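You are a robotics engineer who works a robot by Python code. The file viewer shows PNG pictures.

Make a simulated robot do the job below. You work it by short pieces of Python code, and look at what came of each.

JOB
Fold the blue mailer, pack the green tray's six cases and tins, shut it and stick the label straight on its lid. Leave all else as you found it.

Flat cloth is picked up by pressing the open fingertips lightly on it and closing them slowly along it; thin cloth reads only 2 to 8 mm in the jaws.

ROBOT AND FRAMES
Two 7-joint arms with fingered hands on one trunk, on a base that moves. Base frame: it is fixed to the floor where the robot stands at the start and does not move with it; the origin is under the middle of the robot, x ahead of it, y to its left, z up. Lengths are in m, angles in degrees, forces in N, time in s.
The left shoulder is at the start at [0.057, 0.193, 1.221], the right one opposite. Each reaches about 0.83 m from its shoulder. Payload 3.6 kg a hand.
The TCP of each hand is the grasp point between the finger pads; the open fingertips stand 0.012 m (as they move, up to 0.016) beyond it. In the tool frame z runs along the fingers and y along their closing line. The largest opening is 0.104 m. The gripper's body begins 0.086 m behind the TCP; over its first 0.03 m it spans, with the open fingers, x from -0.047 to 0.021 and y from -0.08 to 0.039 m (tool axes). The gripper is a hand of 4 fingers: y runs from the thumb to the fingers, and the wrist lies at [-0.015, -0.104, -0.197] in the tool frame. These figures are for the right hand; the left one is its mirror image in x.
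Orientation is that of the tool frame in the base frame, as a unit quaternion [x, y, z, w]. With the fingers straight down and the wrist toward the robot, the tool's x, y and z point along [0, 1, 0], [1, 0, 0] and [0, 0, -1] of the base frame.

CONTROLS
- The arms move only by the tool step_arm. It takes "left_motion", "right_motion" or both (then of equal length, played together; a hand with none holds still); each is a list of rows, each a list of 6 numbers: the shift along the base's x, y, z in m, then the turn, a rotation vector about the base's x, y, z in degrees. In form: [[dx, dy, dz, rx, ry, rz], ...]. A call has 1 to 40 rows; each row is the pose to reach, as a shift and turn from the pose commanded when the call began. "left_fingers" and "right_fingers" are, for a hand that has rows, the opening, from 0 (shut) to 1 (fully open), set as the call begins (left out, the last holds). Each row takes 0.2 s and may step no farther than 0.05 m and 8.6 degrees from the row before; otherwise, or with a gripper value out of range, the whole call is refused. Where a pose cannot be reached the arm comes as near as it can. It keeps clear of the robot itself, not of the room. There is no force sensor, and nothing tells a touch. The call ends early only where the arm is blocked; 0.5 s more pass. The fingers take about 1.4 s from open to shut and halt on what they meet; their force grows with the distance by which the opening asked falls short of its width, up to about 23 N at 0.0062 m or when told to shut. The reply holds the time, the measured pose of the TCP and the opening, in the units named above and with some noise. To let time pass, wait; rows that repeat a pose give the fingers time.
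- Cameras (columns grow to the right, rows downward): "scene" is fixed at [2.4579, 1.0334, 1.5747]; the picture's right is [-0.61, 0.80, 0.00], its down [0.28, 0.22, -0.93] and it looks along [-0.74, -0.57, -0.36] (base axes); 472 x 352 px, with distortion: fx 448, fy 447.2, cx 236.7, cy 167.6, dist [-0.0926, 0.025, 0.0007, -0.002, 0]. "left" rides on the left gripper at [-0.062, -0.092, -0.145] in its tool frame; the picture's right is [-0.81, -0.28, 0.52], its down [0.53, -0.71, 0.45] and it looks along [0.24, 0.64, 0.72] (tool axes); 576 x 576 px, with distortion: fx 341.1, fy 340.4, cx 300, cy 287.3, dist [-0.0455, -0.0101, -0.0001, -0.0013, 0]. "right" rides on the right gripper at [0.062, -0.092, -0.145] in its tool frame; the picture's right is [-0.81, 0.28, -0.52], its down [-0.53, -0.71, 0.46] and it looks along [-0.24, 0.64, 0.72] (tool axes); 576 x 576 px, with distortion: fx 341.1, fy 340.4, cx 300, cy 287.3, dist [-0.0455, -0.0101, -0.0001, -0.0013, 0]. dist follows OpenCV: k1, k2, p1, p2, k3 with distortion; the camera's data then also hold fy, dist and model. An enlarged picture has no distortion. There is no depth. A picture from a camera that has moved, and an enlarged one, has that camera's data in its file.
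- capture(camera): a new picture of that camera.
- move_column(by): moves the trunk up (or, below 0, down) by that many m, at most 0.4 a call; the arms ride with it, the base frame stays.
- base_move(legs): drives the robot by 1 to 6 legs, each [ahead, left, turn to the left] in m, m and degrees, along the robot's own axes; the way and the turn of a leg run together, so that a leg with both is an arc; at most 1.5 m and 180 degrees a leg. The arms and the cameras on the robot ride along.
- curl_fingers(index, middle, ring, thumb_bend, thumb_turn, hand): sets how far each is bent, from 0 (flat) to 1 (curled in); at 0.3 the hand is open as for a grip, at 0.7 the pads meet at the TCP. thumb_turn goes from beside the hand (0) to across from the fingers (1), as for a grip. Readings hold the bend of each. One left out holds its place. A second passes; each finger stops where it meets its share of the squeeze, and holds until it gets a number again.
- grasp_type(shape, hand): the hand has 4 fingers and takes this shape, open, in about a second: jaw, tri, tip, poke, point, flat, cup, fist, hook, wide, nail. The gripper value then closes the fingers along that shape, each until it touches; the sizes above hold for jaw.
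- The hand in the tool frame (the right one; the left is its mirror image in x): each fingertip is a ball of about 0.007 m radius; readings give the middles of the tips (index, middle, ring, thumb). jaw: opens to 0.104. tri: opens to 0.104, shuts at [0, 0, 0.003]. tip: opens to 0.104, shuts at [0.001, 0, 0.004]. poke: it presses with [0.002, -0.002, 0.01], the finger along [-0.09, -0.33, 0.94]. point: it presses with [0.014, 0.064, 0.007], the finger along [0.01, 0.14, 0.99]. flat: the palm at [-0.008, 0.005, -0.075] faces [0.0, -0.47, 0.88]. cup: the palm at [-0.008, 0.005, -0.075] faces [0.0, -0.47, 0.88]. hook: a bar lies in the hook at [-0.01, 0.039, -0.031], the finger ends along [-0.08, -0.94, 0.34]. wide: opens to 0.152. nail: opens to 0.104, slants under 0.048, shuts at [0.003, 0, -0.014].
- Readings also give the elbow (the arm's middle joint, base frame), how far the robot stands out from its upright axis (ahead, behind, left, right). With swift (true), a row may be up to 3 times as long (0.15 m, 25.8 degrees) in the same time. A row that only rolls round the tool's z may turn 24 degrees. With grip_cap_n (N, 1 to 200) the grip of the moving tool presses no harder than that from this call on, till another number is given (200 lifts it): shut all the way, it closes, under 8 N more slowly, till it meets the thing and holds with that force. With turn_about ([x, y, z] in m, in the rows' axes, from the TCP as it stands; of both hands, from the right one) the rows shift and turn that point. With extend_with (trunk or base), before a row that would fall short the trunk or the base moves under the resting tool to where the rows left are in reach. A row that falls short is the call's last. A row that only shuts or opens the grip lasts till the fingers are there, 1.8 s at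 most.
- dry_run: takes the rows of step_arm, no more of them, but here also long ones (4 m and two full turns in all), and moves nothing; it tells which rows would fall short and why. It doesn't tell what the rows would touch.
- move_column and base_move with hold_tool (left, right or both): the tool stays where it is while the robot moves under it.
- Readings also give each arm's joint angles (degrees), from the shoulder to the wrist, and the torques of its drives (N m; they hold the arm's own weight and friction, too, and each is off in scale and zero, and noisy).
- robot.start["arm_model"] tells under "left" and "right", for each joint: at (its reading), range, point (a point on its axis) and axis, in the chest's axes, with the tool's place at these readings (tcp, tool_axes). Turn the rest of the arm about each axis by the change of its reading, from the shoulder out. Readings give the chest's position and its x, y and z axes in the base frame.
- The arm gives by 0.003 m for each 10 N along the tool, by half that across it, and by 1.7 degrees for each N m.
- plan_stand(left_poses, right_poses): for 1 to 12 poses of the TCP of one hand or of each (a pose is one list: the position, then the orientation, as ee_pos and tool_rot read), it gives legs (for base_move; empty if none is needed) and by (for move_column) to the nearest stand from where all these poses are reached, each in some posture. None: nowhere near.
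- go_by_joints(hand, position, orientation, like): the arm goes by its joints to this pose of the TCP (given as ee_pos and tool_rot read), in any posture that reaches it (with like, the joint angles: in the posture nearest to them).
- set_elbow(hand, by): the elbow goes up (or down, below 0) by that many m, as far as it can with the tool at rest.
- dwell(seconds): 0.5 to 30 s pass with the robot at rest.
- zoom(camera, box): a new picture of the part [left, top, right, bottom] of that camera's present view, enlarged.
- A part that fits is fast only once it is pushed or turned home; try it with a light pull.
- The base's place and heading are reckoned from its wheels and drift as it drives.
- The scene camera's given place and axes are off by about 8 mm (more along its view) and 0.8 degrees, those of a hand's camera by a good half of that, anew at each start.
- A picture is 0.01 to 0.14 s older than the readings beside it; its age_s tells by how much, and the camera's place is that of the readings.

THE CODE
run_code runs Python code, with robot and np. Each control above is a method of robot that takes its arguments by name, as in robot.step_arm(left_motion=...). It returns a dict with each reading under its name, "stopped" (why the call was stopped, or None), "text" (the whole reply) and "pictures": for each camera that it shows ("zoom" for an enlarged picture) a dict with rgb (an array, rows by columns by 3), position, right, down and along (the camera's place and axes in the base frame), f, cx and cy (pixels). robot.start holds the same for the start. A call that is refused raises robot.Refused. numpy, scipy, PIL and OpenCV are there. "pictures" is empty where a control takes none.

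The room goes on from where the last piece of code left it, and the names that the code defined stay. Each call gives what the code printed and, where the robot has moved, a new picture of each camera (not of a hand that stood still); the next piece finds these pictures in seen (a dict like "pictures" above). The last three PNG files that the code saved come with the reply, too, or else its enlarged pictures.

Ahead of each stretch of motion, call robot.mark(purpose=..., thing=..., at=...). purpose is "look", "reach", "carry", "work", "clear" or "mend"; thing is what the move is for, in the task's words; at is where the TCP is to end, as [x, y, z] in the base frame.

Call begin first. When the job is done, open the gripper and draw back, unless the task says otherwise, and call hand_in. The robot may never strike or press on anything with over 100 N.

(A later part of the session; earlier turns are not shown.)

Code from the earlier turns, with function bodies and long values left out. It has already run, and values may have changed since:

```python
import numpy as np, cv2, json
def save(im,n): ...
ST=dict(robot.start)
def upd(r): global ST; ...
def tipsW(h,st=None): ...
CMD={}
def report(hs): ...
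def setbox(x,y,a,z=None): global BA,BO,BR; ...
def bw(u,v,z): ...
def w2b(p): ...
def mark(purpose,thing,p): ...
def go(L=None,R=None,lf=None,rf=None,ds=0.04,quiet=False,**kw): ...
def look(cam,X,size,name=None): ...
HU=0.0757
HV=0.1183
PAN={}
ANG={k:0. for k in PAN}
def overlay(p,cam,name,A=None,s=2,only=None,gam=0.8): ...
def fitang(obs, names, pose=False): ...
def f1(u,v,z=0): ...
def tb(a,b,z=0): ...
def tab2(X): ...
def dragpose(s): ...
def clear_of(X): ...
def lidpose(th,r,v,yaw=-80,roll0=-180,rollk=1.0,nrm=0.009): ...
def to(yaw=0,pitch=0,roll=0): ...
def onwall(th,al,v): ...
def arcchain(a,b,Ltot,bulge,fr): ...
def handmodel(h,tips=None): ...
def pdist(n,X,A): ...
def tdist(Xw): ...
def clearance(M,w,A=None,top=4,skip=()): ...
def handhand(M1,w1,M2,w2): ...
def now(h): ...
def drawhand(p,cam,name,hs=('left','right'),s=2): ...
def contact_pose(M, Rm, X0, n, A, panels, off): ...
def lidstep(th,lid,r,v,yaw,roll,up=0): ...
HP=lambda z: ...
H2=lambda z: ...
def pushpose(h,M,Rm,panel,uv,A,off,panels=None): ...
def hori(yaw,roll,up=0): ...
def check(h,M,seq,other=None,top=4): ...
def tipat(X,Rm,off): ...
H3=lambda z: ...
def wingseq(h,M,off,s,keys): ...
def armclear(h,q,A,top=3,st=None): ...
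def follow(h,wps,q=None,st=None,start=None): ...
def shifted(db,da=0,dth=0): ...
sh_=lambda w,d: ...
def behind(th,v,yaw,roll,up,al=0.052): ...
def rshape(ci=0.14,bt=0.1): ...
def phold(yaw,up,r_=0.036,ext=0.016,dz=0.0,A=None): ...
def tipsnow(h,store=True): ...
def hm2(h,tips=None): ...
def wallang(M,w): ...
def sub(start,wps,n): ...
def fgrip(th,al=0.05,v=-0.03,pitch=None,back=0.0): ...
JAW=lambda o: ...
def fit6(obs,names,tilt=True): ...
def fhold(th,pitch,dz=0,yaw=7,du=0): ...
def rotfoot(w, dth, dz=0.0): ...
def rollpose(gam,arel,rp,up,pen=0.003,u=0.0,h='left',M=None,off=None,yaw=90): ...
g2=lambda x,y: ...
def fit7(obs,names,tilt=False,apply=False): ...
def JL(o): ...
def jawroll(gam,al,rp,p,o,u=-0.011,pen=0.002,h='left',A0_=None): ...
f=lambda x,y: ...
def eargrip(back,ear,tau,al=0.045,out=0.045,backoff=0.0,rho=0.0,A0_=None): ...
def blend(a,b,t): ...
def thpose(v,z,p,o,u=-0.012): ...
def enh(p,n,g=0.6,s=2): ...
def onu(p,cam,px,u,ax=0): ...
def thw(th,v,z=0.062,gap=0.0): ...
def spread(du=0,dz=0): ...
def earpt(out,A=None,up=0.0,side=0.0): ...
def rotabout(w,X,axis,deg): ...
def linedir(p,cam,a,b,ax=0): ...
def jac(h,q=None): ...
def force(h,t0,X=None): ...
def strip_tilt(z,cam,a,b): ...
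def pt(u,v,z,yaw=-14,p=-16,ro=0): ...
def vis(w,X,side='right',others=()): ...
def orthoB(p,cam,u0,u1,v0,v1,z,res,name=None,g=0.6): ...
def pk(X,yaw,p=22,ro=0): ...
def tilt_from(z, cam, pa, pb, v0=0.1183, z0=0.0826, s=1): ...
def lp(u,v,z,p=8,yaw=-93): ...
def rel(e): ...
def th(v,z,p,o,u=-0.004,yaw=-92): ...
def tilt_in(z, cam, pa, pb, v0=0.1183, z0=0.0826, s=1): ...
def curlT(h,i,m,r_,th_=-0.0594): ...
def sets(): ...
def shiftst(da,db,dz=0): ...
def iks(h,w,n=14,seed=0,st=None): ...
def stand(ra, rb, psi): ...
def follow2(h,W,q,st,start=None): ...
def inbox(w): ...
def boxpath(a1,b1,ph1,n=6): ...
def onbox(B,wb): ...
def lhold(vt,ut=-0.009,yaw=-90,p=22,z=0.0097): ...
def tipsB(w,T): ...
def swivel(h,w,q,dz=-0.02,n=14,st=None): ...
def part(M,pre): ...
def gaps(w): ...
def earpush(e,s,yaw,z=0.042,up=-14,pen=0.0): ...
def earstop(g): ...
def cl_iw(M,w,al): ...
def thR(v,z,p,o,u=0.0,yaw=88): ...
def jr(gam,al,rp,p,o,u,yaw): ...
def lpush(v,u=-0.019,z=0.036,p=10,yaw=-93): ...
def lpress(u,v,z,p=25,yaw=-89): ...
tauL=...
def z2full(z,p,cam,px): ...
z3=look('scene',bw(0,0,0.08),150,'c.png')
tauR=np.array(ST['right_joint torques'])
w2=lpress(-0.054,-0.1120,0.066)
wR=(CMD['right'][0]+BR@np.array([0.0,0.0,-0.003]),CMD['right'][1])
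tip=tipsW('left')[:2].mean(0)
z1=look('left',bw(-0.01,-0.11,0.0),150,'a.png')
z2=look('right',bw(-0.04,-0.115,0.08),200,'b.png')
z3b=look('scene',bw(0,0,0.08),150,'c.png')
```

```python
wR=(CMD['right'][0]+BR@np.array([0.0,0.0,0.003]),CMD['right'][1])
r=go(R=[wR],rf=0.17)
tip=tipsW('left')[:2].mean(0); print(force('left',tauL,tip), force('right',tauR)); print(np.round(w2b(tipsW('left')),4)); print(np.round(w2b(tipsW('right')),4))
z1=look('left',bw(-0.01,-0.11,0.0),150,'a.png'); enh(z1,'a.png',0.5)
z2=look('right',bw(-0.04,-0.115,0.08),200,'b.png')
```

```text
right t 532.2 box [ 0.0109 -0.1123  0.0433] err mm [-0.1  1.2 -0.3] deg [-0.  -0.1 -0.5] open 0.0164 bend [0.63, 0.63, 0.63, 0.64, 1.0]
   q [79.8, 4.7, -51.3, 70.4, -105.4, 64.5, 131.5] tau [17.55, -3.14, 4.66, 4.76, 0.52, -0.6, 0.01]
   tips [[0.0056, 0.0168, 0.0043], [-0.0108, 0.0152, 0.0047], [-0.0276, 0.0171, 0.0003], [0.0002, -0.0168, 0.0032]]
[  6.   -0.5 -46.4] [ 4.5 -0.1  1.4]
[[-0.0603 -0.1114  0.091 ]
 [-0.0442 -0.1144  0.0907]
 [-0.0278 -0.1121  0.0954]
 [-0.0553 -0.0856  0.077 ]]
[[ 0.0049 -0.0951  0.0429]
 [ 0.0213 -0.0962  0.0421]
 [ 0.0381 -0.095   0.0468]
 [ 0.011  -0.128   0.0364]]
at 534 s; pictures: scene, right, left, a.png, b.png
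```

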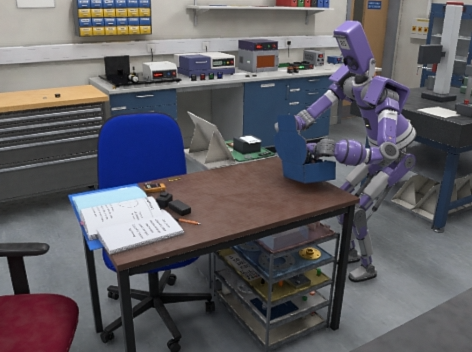

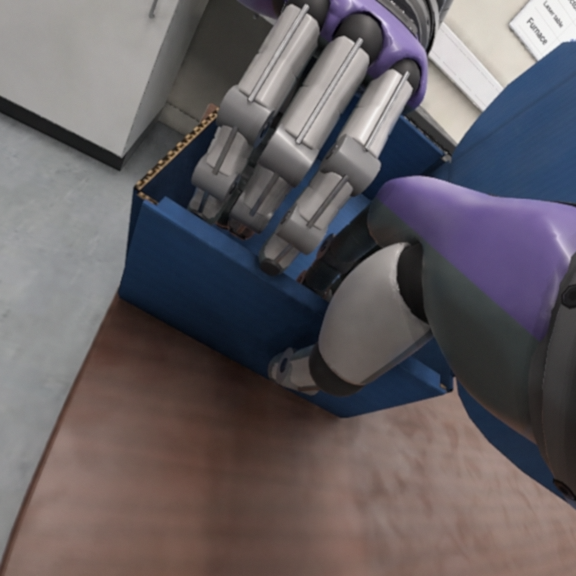

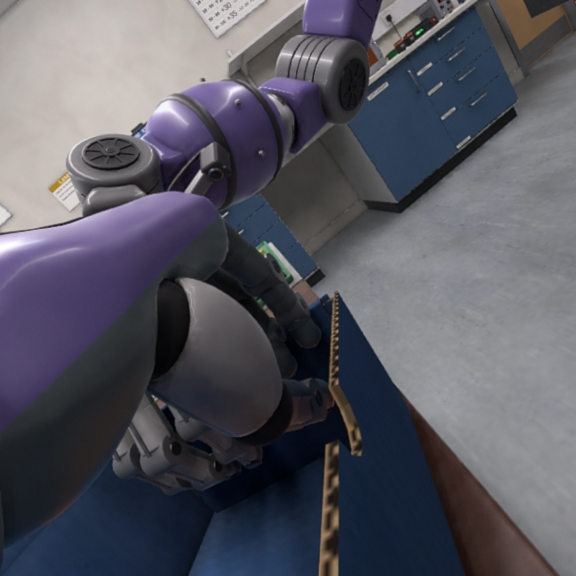

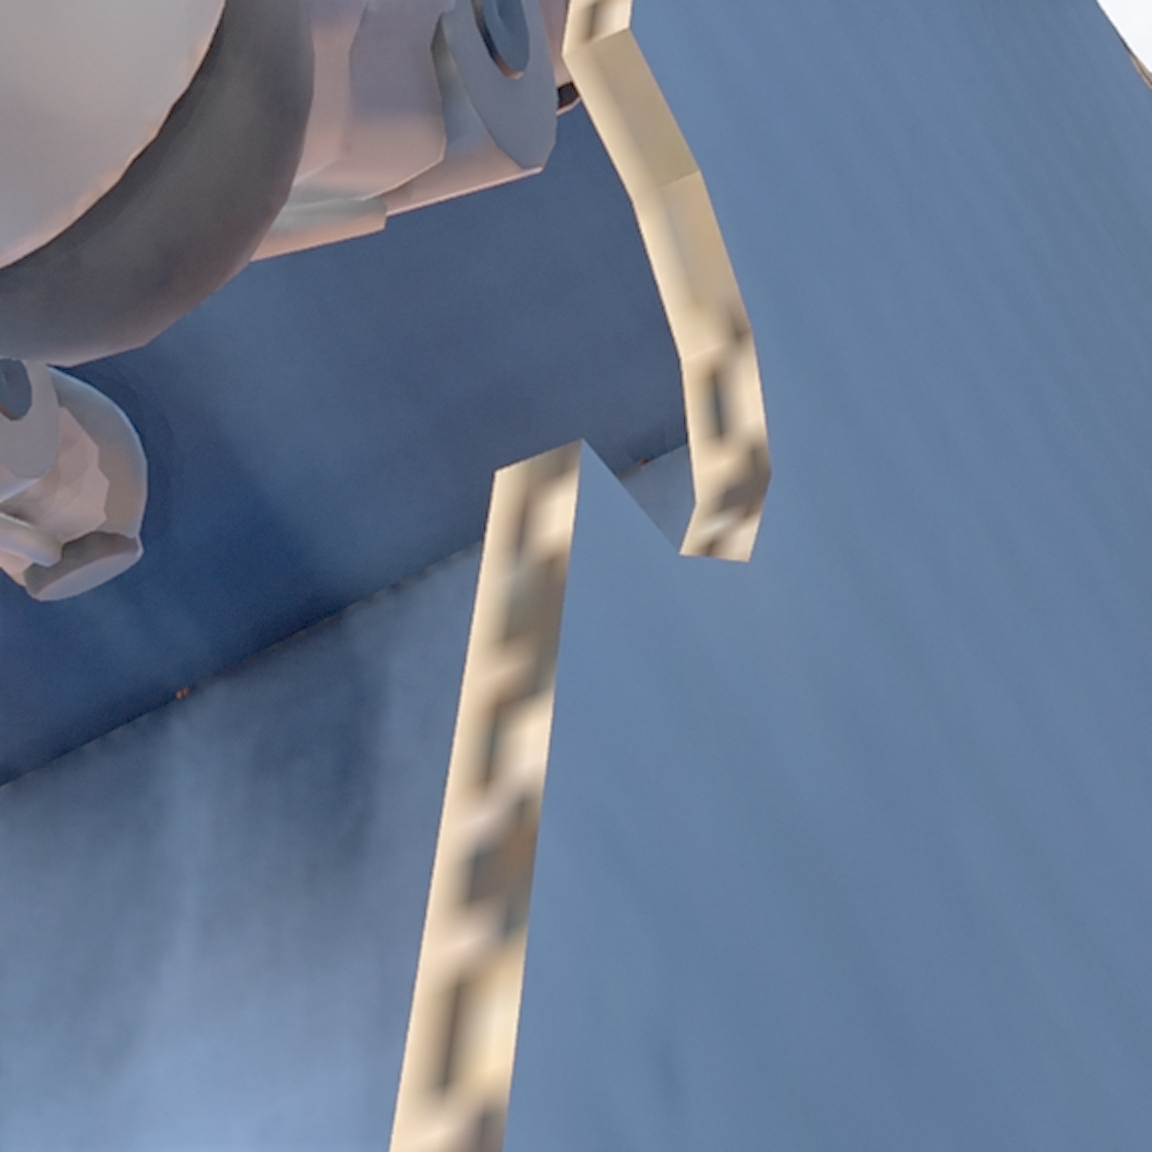

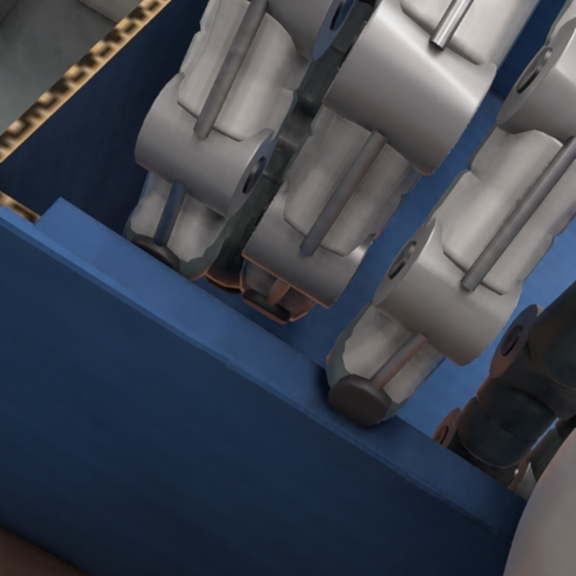

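```python
r=robot.capture(camera='scene'); print(r['text'][:1500])
if 'left_ee_pos' in r: upd(r)
report(['left','right'])
tip=tipsW('left')[2]; print(force('left',tauL,tip)); print(np.round(w2b(tipsW('left')),4)); print(np.round(w2b(tipsW('right')),4))
z3b=look('scene',bw(0,0,0.08),150,'c.png')
z1=look('left',bw(-0.04,-0.11,0.06),300,'a.png'); enh(z1,'a.png',0.5)
```

```text
taken
left t 532.2 box [-0.0553 -0.0978  0.0876] err mm [ 1.5 -0.8 24.5] deg [-2.8 -1.8 -0.3] open 0.0156 bend [0.65, 0.63, 0.64, 0.64, 1.0]
   q [53.4, 42.1, -16.2, 93.2, -71.8, 83.4, 105.9] tau [-6.82, 9.41, -5.87, -6.1, -8.65, 1.43, -0.38]
   tips [[-0.0051, 0.0136, 0.0032], [0.011, 0.0161, 0.0054], [0.0275, 0.0162, 0.0006], [-0.0001, -0.0158, 0.0037]]
right t 532.2 box [ 0.0109 -0.1123  0.0433] err mm [-0.1  1.2 -0.3] deg [-0.  -0.1 -0.5] open 0.0164 bend [0.63, 0.63, 0.63, 0.64, 1.0]
   q [79.8, 4.7, -51.3, 70.4, -105.4, 64.5, 131.5] tau [17.55, -3.14, 4.66, 4.76, 0.52, -0.6, 0.01]
   tips [[0.0056, 0.0168, 0.0043], [-0.0108, 0.0152, 0.0047], [-0.0276, 0.0171, 0.0003], [0.0002, -0.0168, 0.0032]]
[  7.4  -0.7 -44.6]
[[-0.0603 -0.1114  0.091 ]
 [-0.0442 -0.1144  0.0907]
 [-0.0278 -0.1121  0.0954]
 [-0.0553 -0.0856  0.077 ]]
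[[ 0.0049 -0.0951  0.0429]
 [ 0.0213 -0.0962  0.0421]
 [ 0.0381 -0.095   0.0468]
 [ 0.011  -0.128   0.0364]]
at 534 s; pictures: c.png, a.png
```

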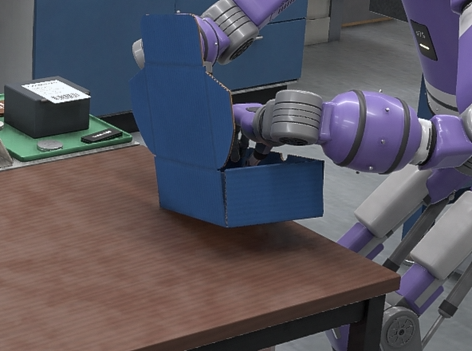

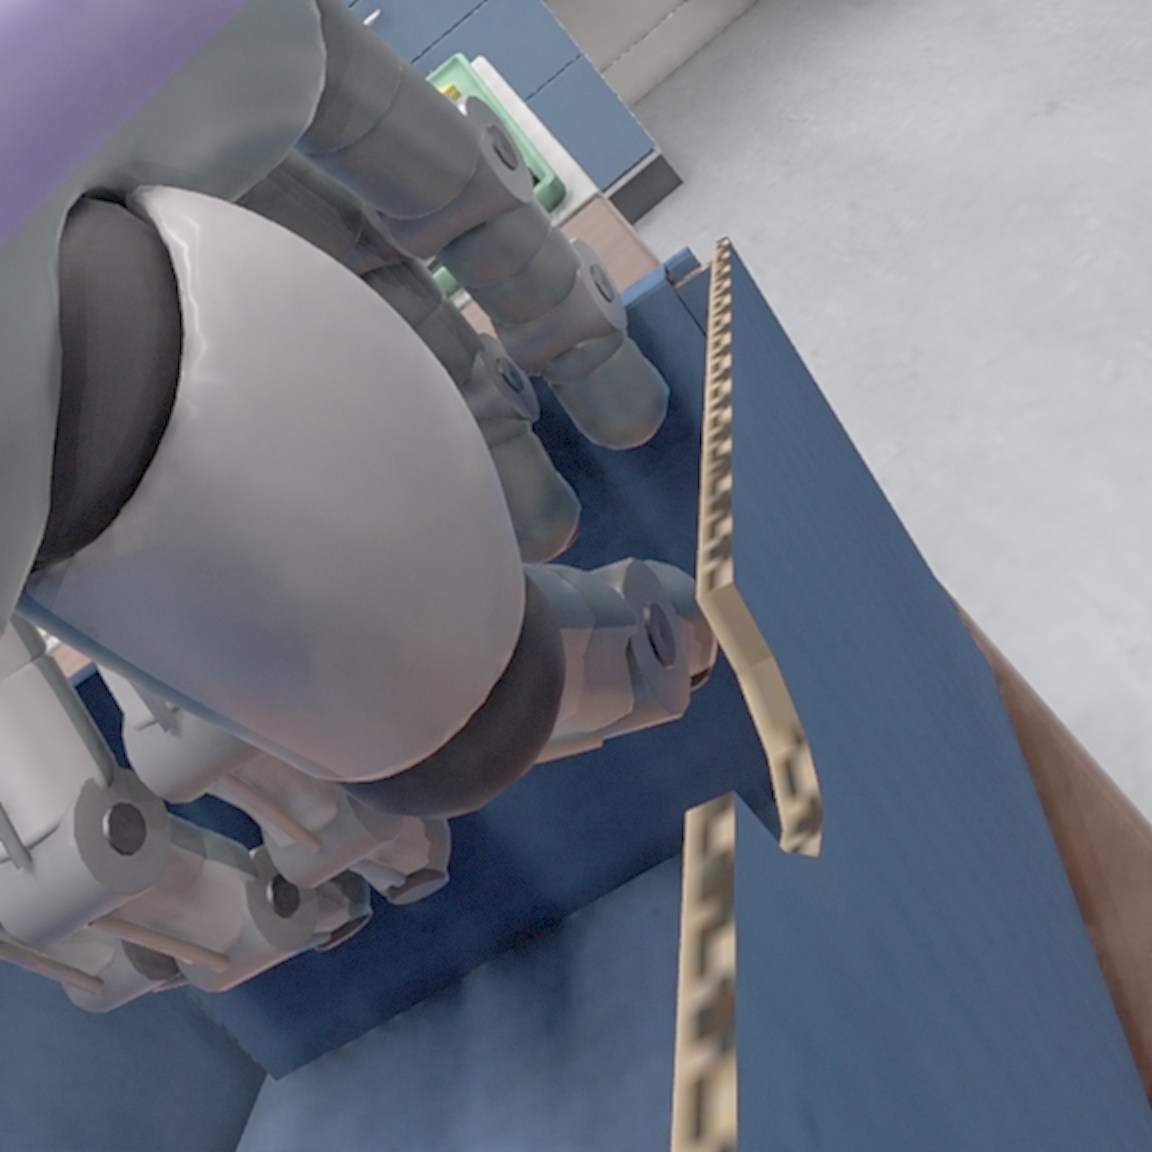

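```python
w1=lpress(-0.052,-0.110,0.080); w2=lpress(-0.050,-0.104,0.097); w3=lpress(-0.055,-0.095,0.115)
mark('mend','blue mailer: let it settle flat',w3[0])
r=go(L=[w1+(0.004,),w2+(0.004,),w3+(0.008,)])
print(force('left',tauL)); print(np.round(w2b(tipsW('left')),4)); print(np.round(w2b(tipsW('right')),4))
z1=look('left',bw(-0.01,-0.11,0.0),200,'a.png'); enh(z1,'a.png',0.5)
z3b=look('scene',bw(0,0,0.08),150,'c.png')
```

```text
left t 537.2 box [-0.0561 -0.0797  0.1111] err mm [ 1.7  0.3 -1. ] deg [-0.1  0.  -0.1] open 0.0162 bend [0.64, 0.63, 0.64, 0.64, 1.0]
   q [55.6, 44.6, -14.6, 95.3, -71.5, 86.5, 111.2] tau [9.34, 7.09, 5.04, 3.26, 0.89, -0.28, 0.05]
   tips [[-0.0062, 0.0146, 0.0035], [0.0111, 0.0148, 0.004], [0.0267, 0.0147, -0.0001], [-0.0001, -0.0158, 0.0037]]
[ 1.6 -1.4 -0.9]
[[-0.062  -0.0945  0.1141]
 [-0.0447 -0.0946  0.1138]
 [-0.0291 -0.0925  0.1174]
 [-0.0564 -0.067   0.101 ]]
[[ 0.0072 -0.095   0.0413]
 [ 0.0237 -0.0961  0.0405]
 [ 0.0404 -0.0948  0.0451]
 [ 0.0134 -0.1279  0.0349]]
at 537 s; pictures: scene, left, a.png, c.png
```

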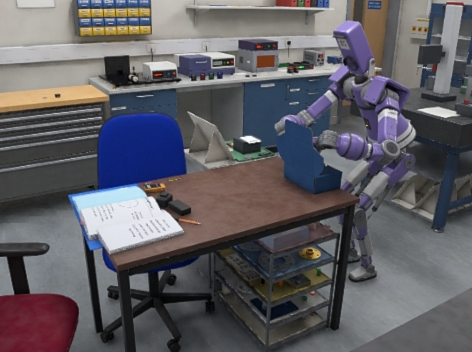

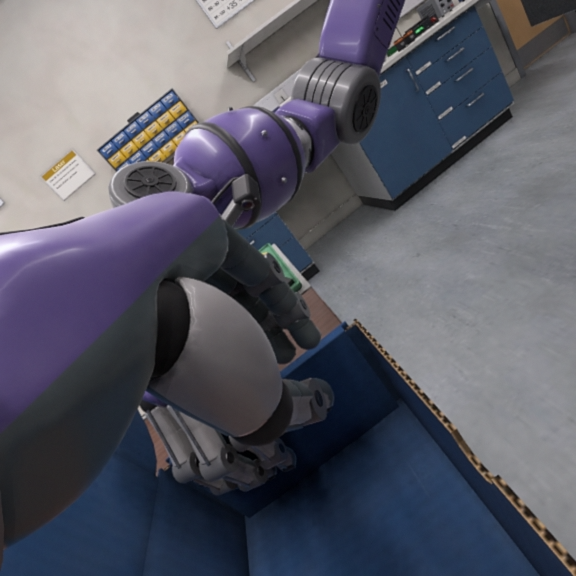

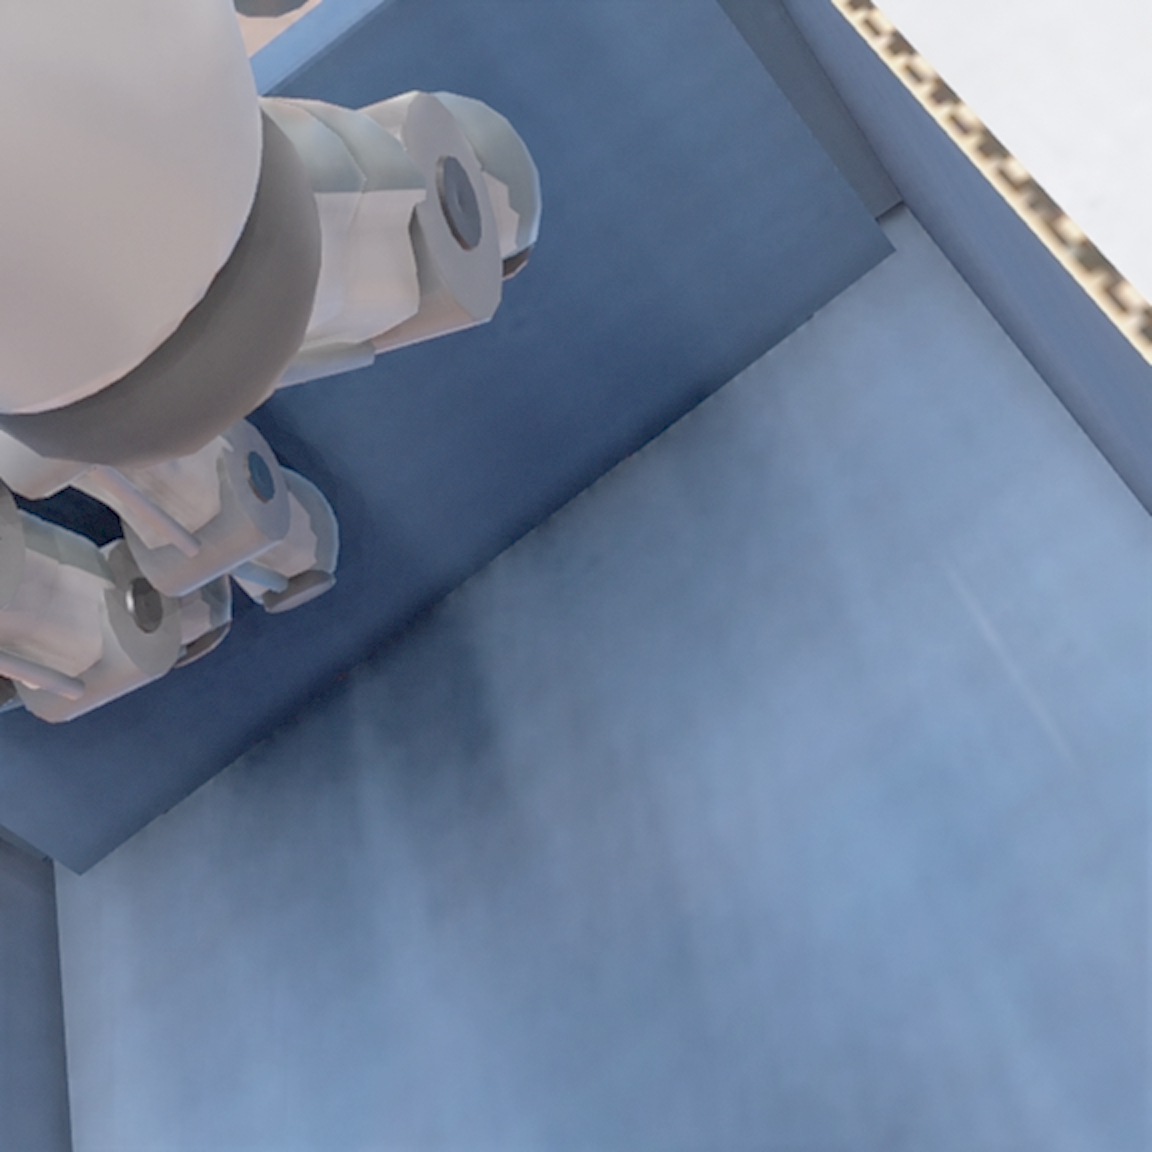

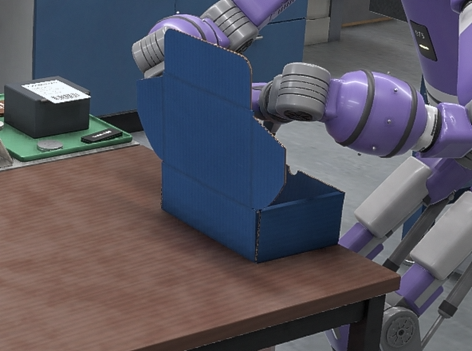

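```python
print(ANG)
for k,v in PAN.items(): print(k,v)
zs=look('scene',bw(0,0,0.1),100,'c.png'); enh(zs,'c.png',0.7)
pl=robot.capture(camera='left')['pictures']['left']; enh(pl,'a.png',0.6)
pr=robot.capture(camera='right')['pictures']['right']; enh(pr,'b.png',0.6)
```

```text
{'base': 0.0, 'front': np.float64(83.83058900750821), 'back': 84.5, 'lid': 0, 'tuck': 0.0, 'efL': 90, 'ebL': 90, 'owL': 90.5, 'stL': 86, 'iwL': 94, 'dfL': 2, 'efR': 90, 'ebR': 90, 'owR': np.float64(87.82038718430047), 'stR': 68, 'iwR': 111.5, 'dfR': 0.0}
base {'par': None, 'poly': array([[-0.0757, -0.1183],
       [-0.0757,  0.1183],
       [ 0.0757,  0.1183],
       [ 0.0757, -0.1183]]), 'hp': array([0.    , 0.    , 0.0015]), 'ax': array([1., 0., 0.])}
front {'par': 'base', 'poly': array([[-0.0757, -0.1153],
       [-0.0757,  0.1153],
       [-0.1577,  0.1153],
       [-0.1577,  0.011 ],
       [-0.148 ,  0.    ],
       [-0.1577, -0.011 ],
       [-0.1577, -0.1153]]), 'hp': array([-0.0757,  0.    ,  0.0015]), 'ax': array([0., 1., 0.])}
back {'par': 'base', 'poly': array([[ 0.0757, -0.1153],
       [ 0.0757,  0.1153],
       [ 0.157 ,  0.1153],
       [ 0.157 , -0.1153]]), 'hp': array([0.0757, 0.    , 0.0015]), 'ax': array([ 0., -1.,  0.])}
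lid {'par': 'back', 'poly': array([[ 0.157 , -0.1075],
       [ 0.157 ,  0.1075],
       [ 0.3065,  0.1075],
       [ 0.3065, -0.1075]]), 'hp': array([0.157 , 0.    , 0.0015]), 'ax': array([ 0., -1.,  0.])}
tuck {'par': 'lid', 'poly': array([[ 0.3065, -0.1027],
       [ 0.3065,  0.1027],
       [ 0.365 ,  0.1027],
       [ 0.378 ,  0.097 ],
       [ 0.383 ,  0.084 ],
       [ 0.383 , -0.084 ],
       [ 0.378 , -0.097 ],
       [ 0.365 , -0.1027]]), 'hp': array([0.3065, 0.    , 0.0015]), 'ax': array([ 0., -1.,  0.])}
efL {'par': 'front', 'poly': array([[-0.079 ,  0.1153],
       [-0.079 ,  0.184 ],
       [-0.083 ,  0.1878],
       [-0.14  ,  0.1878],
       [-0.152 ,  0.163 ],
       [-0.1552,  0.1153]]), 'hp': array([0.    , 0.1153, 0.0015]), 'ax': array([1., 0., 0.])}
ebL {'par': 'back', 'poly': array([[0.079 , 0.1153],
       [0.079 , 0.184 ],
       [0.083 , 0.1878],
       [0.14  , 0.1878],
       [0.152 , 0.163 ],
       [0.1552, 0.1153]]), 'hp': array([0.    , 0.1153, 0.0015]), 'ax': array([1., 0., 0.])}
owL {'par': 'base', 'poly': array([[-0.078 ,  0.1183],
       [ 0.078 ,  0.1183],
       [ 0.078 ,  0.2005],
       [-0.078 ,  0.2005]]), 'hp': array([0.    , 0.1183, 0.0015]), 'ax': array([1., 0., 0.])}
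stL {'par': 'owL', 'poly': array([[-0.0735,  0.2005],
       [ 0.0735,  0.2005],
       [ 0.0735,  0.2068],
       [-0.0735,  0.2068]]), 'hp': array([0.    , 0.2005, 0.0015]), 'ax': array([1., 0., 0.])}
iwL {'par': 'stL', 'poly': array([[-0.0735,  0.2068],
       [ 0.0735,  0.2068],
       [ 0.0712,  0.2857],
       [-0.0712,  0.2857]]), 'hp': array([0.    , 0.2068, 0.0015]), 'ax': array([1., 0., 0.])}
dfL {'par': 'lid', 'poly': array([[0.159 , 0.1075],
       [0.163 , 0.122 ],
       [0.176 , 0.143 ],
       [0.197 , 0.163 ],
       [0.222 , 0.1794],
       [0.275 , 0.1794],
       [0.301 , 0.1075]]), 'hp': array([0.    , 0.1075, 0.0015]), 'ax': array([1., 0., 0.])}
efR {'par': 'front', 'poly': array([[-0.079 , -0.1153],
       [-0.079 , -0.184 ],
       [-0.083 , -0.1878],
       [-0.14  , -0.1878],
       [-0.152 , -0.163 ],
       [-0.1552, -0.1153]]), 'hp': array([ 0.    , -0.1153,  0.0015]), 'ax': array([-1.,  0.,  0.])}
ebR {'par': 'back', 'poly': array([[ 0.079 , -0.1153],
       [ 0.079 , -0.184 ],
       [ 0.083 , -0.1878],
       [ 0.14  , -0.1878],
       [ 0.152 , -0.163 ],
       [ 0.1552, -0.1153]]), 'hp': array([ 0.    , -0.1153,  0.0015]), 'ax': array([-1.,  0.,  0.])}
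owR {'par': 'base', 'poly': array([[-0.078 , -0.1183],
       [ 0.078 , -0.1183],
       [ 0.078 , -0.2005],
       [-0.078 , -0.2005]]), 'hp': array([ 0.    , -0.1183,  0.0015]), 'ax': array([-1.,  0.,  0.])}
stR {'par': 'owR', 'poly': array([[-0.0735, -0.2005],
       [ 0.0735, -0.2005],
       [ 0.0735, -0.2068],
       [-0.0735, -0.2068]]), 'hp': array([ 0.    , -0.2005,  0.0015]), 'ax': array([-1.,  0.,  0.])}
iwR {'par': 'stR', 'poly': array([[-0.0735, -0.2068],
       [ 0.0735, -0.2068],
       [ 0.0712, -0.2857],
       [-0.0712, -0.2857]]), 'hp': array([ 0.    , -0.2068,  0.0015]), 'ax': array([-1.,  0.,  0.])}
dfR {'par': 'lid', 'poly': array([[ 0.159 , -0.1075],
       [ 0.163 , -0.122 ],
       [ 0.176 , -0.143 ],
       [ 0.197 , -0.163 ],
       [ 0.222 , -0.1794],
       [ 0.275 , -0.1794],
       [ 0.301 , -0.1075]]), 'hp': array([ 0.    , -0.1075,  0.0015]), 'ax': array([-1.,  0.,  0.])}
at 537 s; pictures: c.png, a.png, b.png
```

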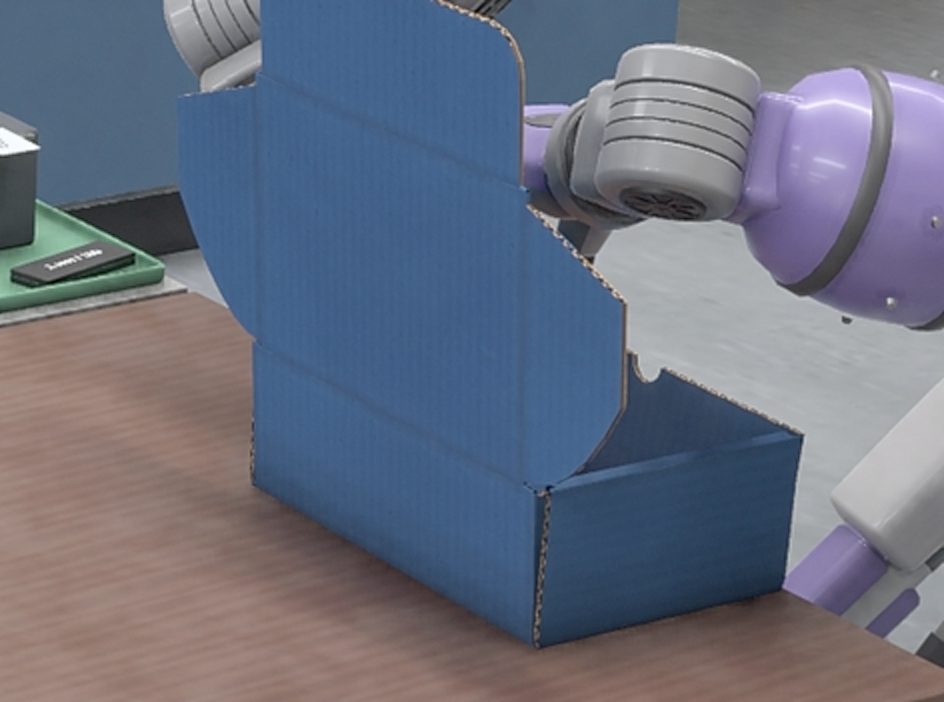

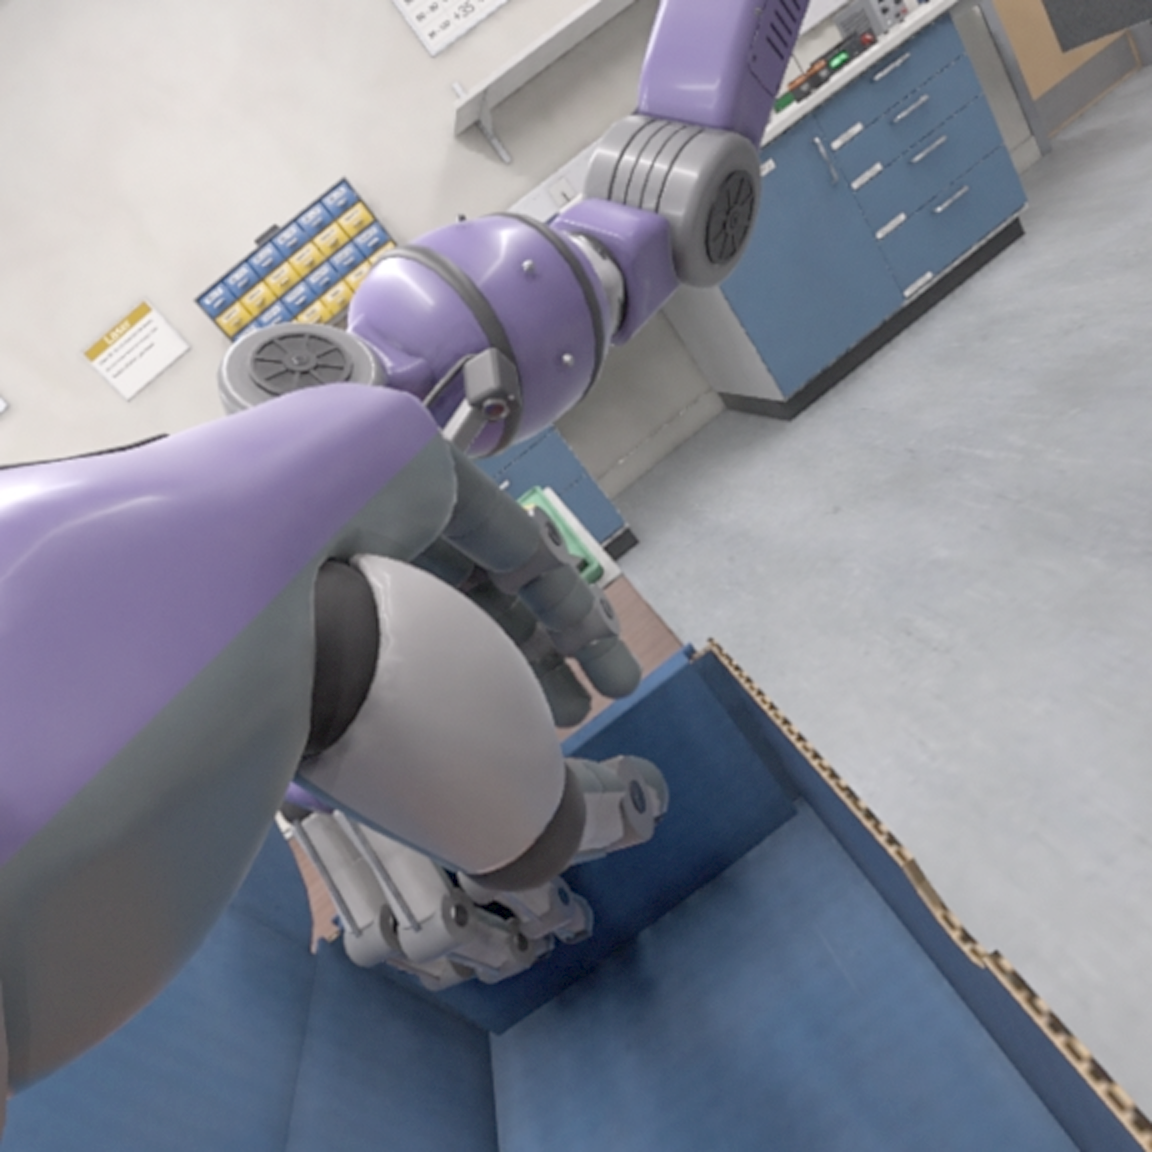

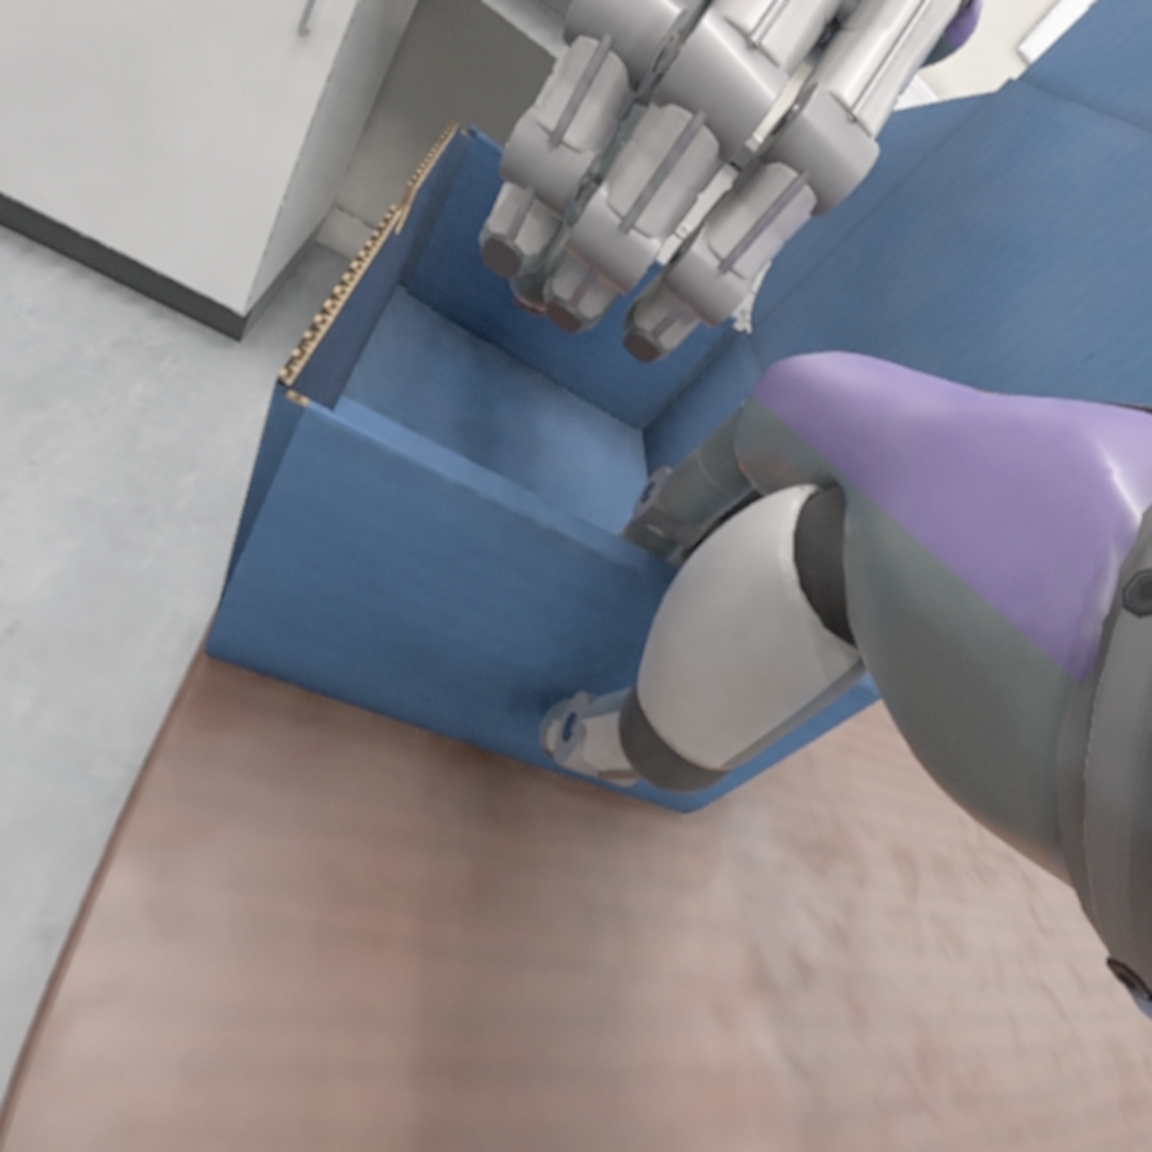

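```python
ANG.update(owR=90,stR=86,iwR=94,owL=90)
ps=robot.capture(camera='scene')['pictures']['scene']
S=lambda x,y: z2full(zs,ps,'scene',f(x,y))
obs=[(pr,'right','owR',(-0.078,-0.1183,0),f(207,654)),(pr,'right','owR',(0.078,-0.1183,0),f(688,812)),
 (pr,'right','front',(-0.1577,-0.1153),f(283,380)),(pr,'right','front',(-0.1577,0.1153),f(457,125)),
 (pr,'right','iwL',(0.0712,0.2857,0.003),f(641,428)),
 (pl,'left','iwR',(-0.0712,-0.2857,0.003),f(797,814)),(pl,'left','iwR',(0.0712,-0.2857,0.003),f(499,1035)),(pl,'left','front',(-0.1577,-0.1153),f(710,643)),
 (ps,'scene','owL',(0.078,0.1183,0),S(540,647)),(ps,'scene','owL',(-0.078,0.1183,0),S(783,590)),(ps,'scene','owR',(0.078,-0.1183,0),S(253,485)),
 (ps,'scene','lid',(0.3065,0.1075),S(527,192)),(ps,'scene','lid',(0.3065,-0.1075),S(258,80)),(ps,'scene','back',(0.157,0.1153),S(540,492))]
x=fit7(obs,['front','back','lid'],apply=True)
overlay(pr,'right','b.png'); overlay(pl,'left','a.png'); overlay(zs,'scene','c.png')
print([np.round(tab2(bw(u,v,0)),3).tolist() for u in(-HU,HU) for v in(-HV,HV)])
```

```text
{'front': 83.9, 'back': 89.6, 'lid': -5.8} pose [-25.1  -4.   14.1] res [0, -2, 2, 0, 2, -2, 0, -2, -1, -1, -2, -5, -3, -3, 0, -3, -1, 0, -1, 0, -1, 0, 0, 0, 0, -1, 0, 0]
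table [0.0843 0.3841 0.    ] -0.2
[[0.008, 0.266, 0.0], [0.009, 0.503, 0.0], [0.16, 0.266, 0.0], [0.16, 0.502, 0.0]]
at 537 s; pictures: b.png, a.png, c.png
```

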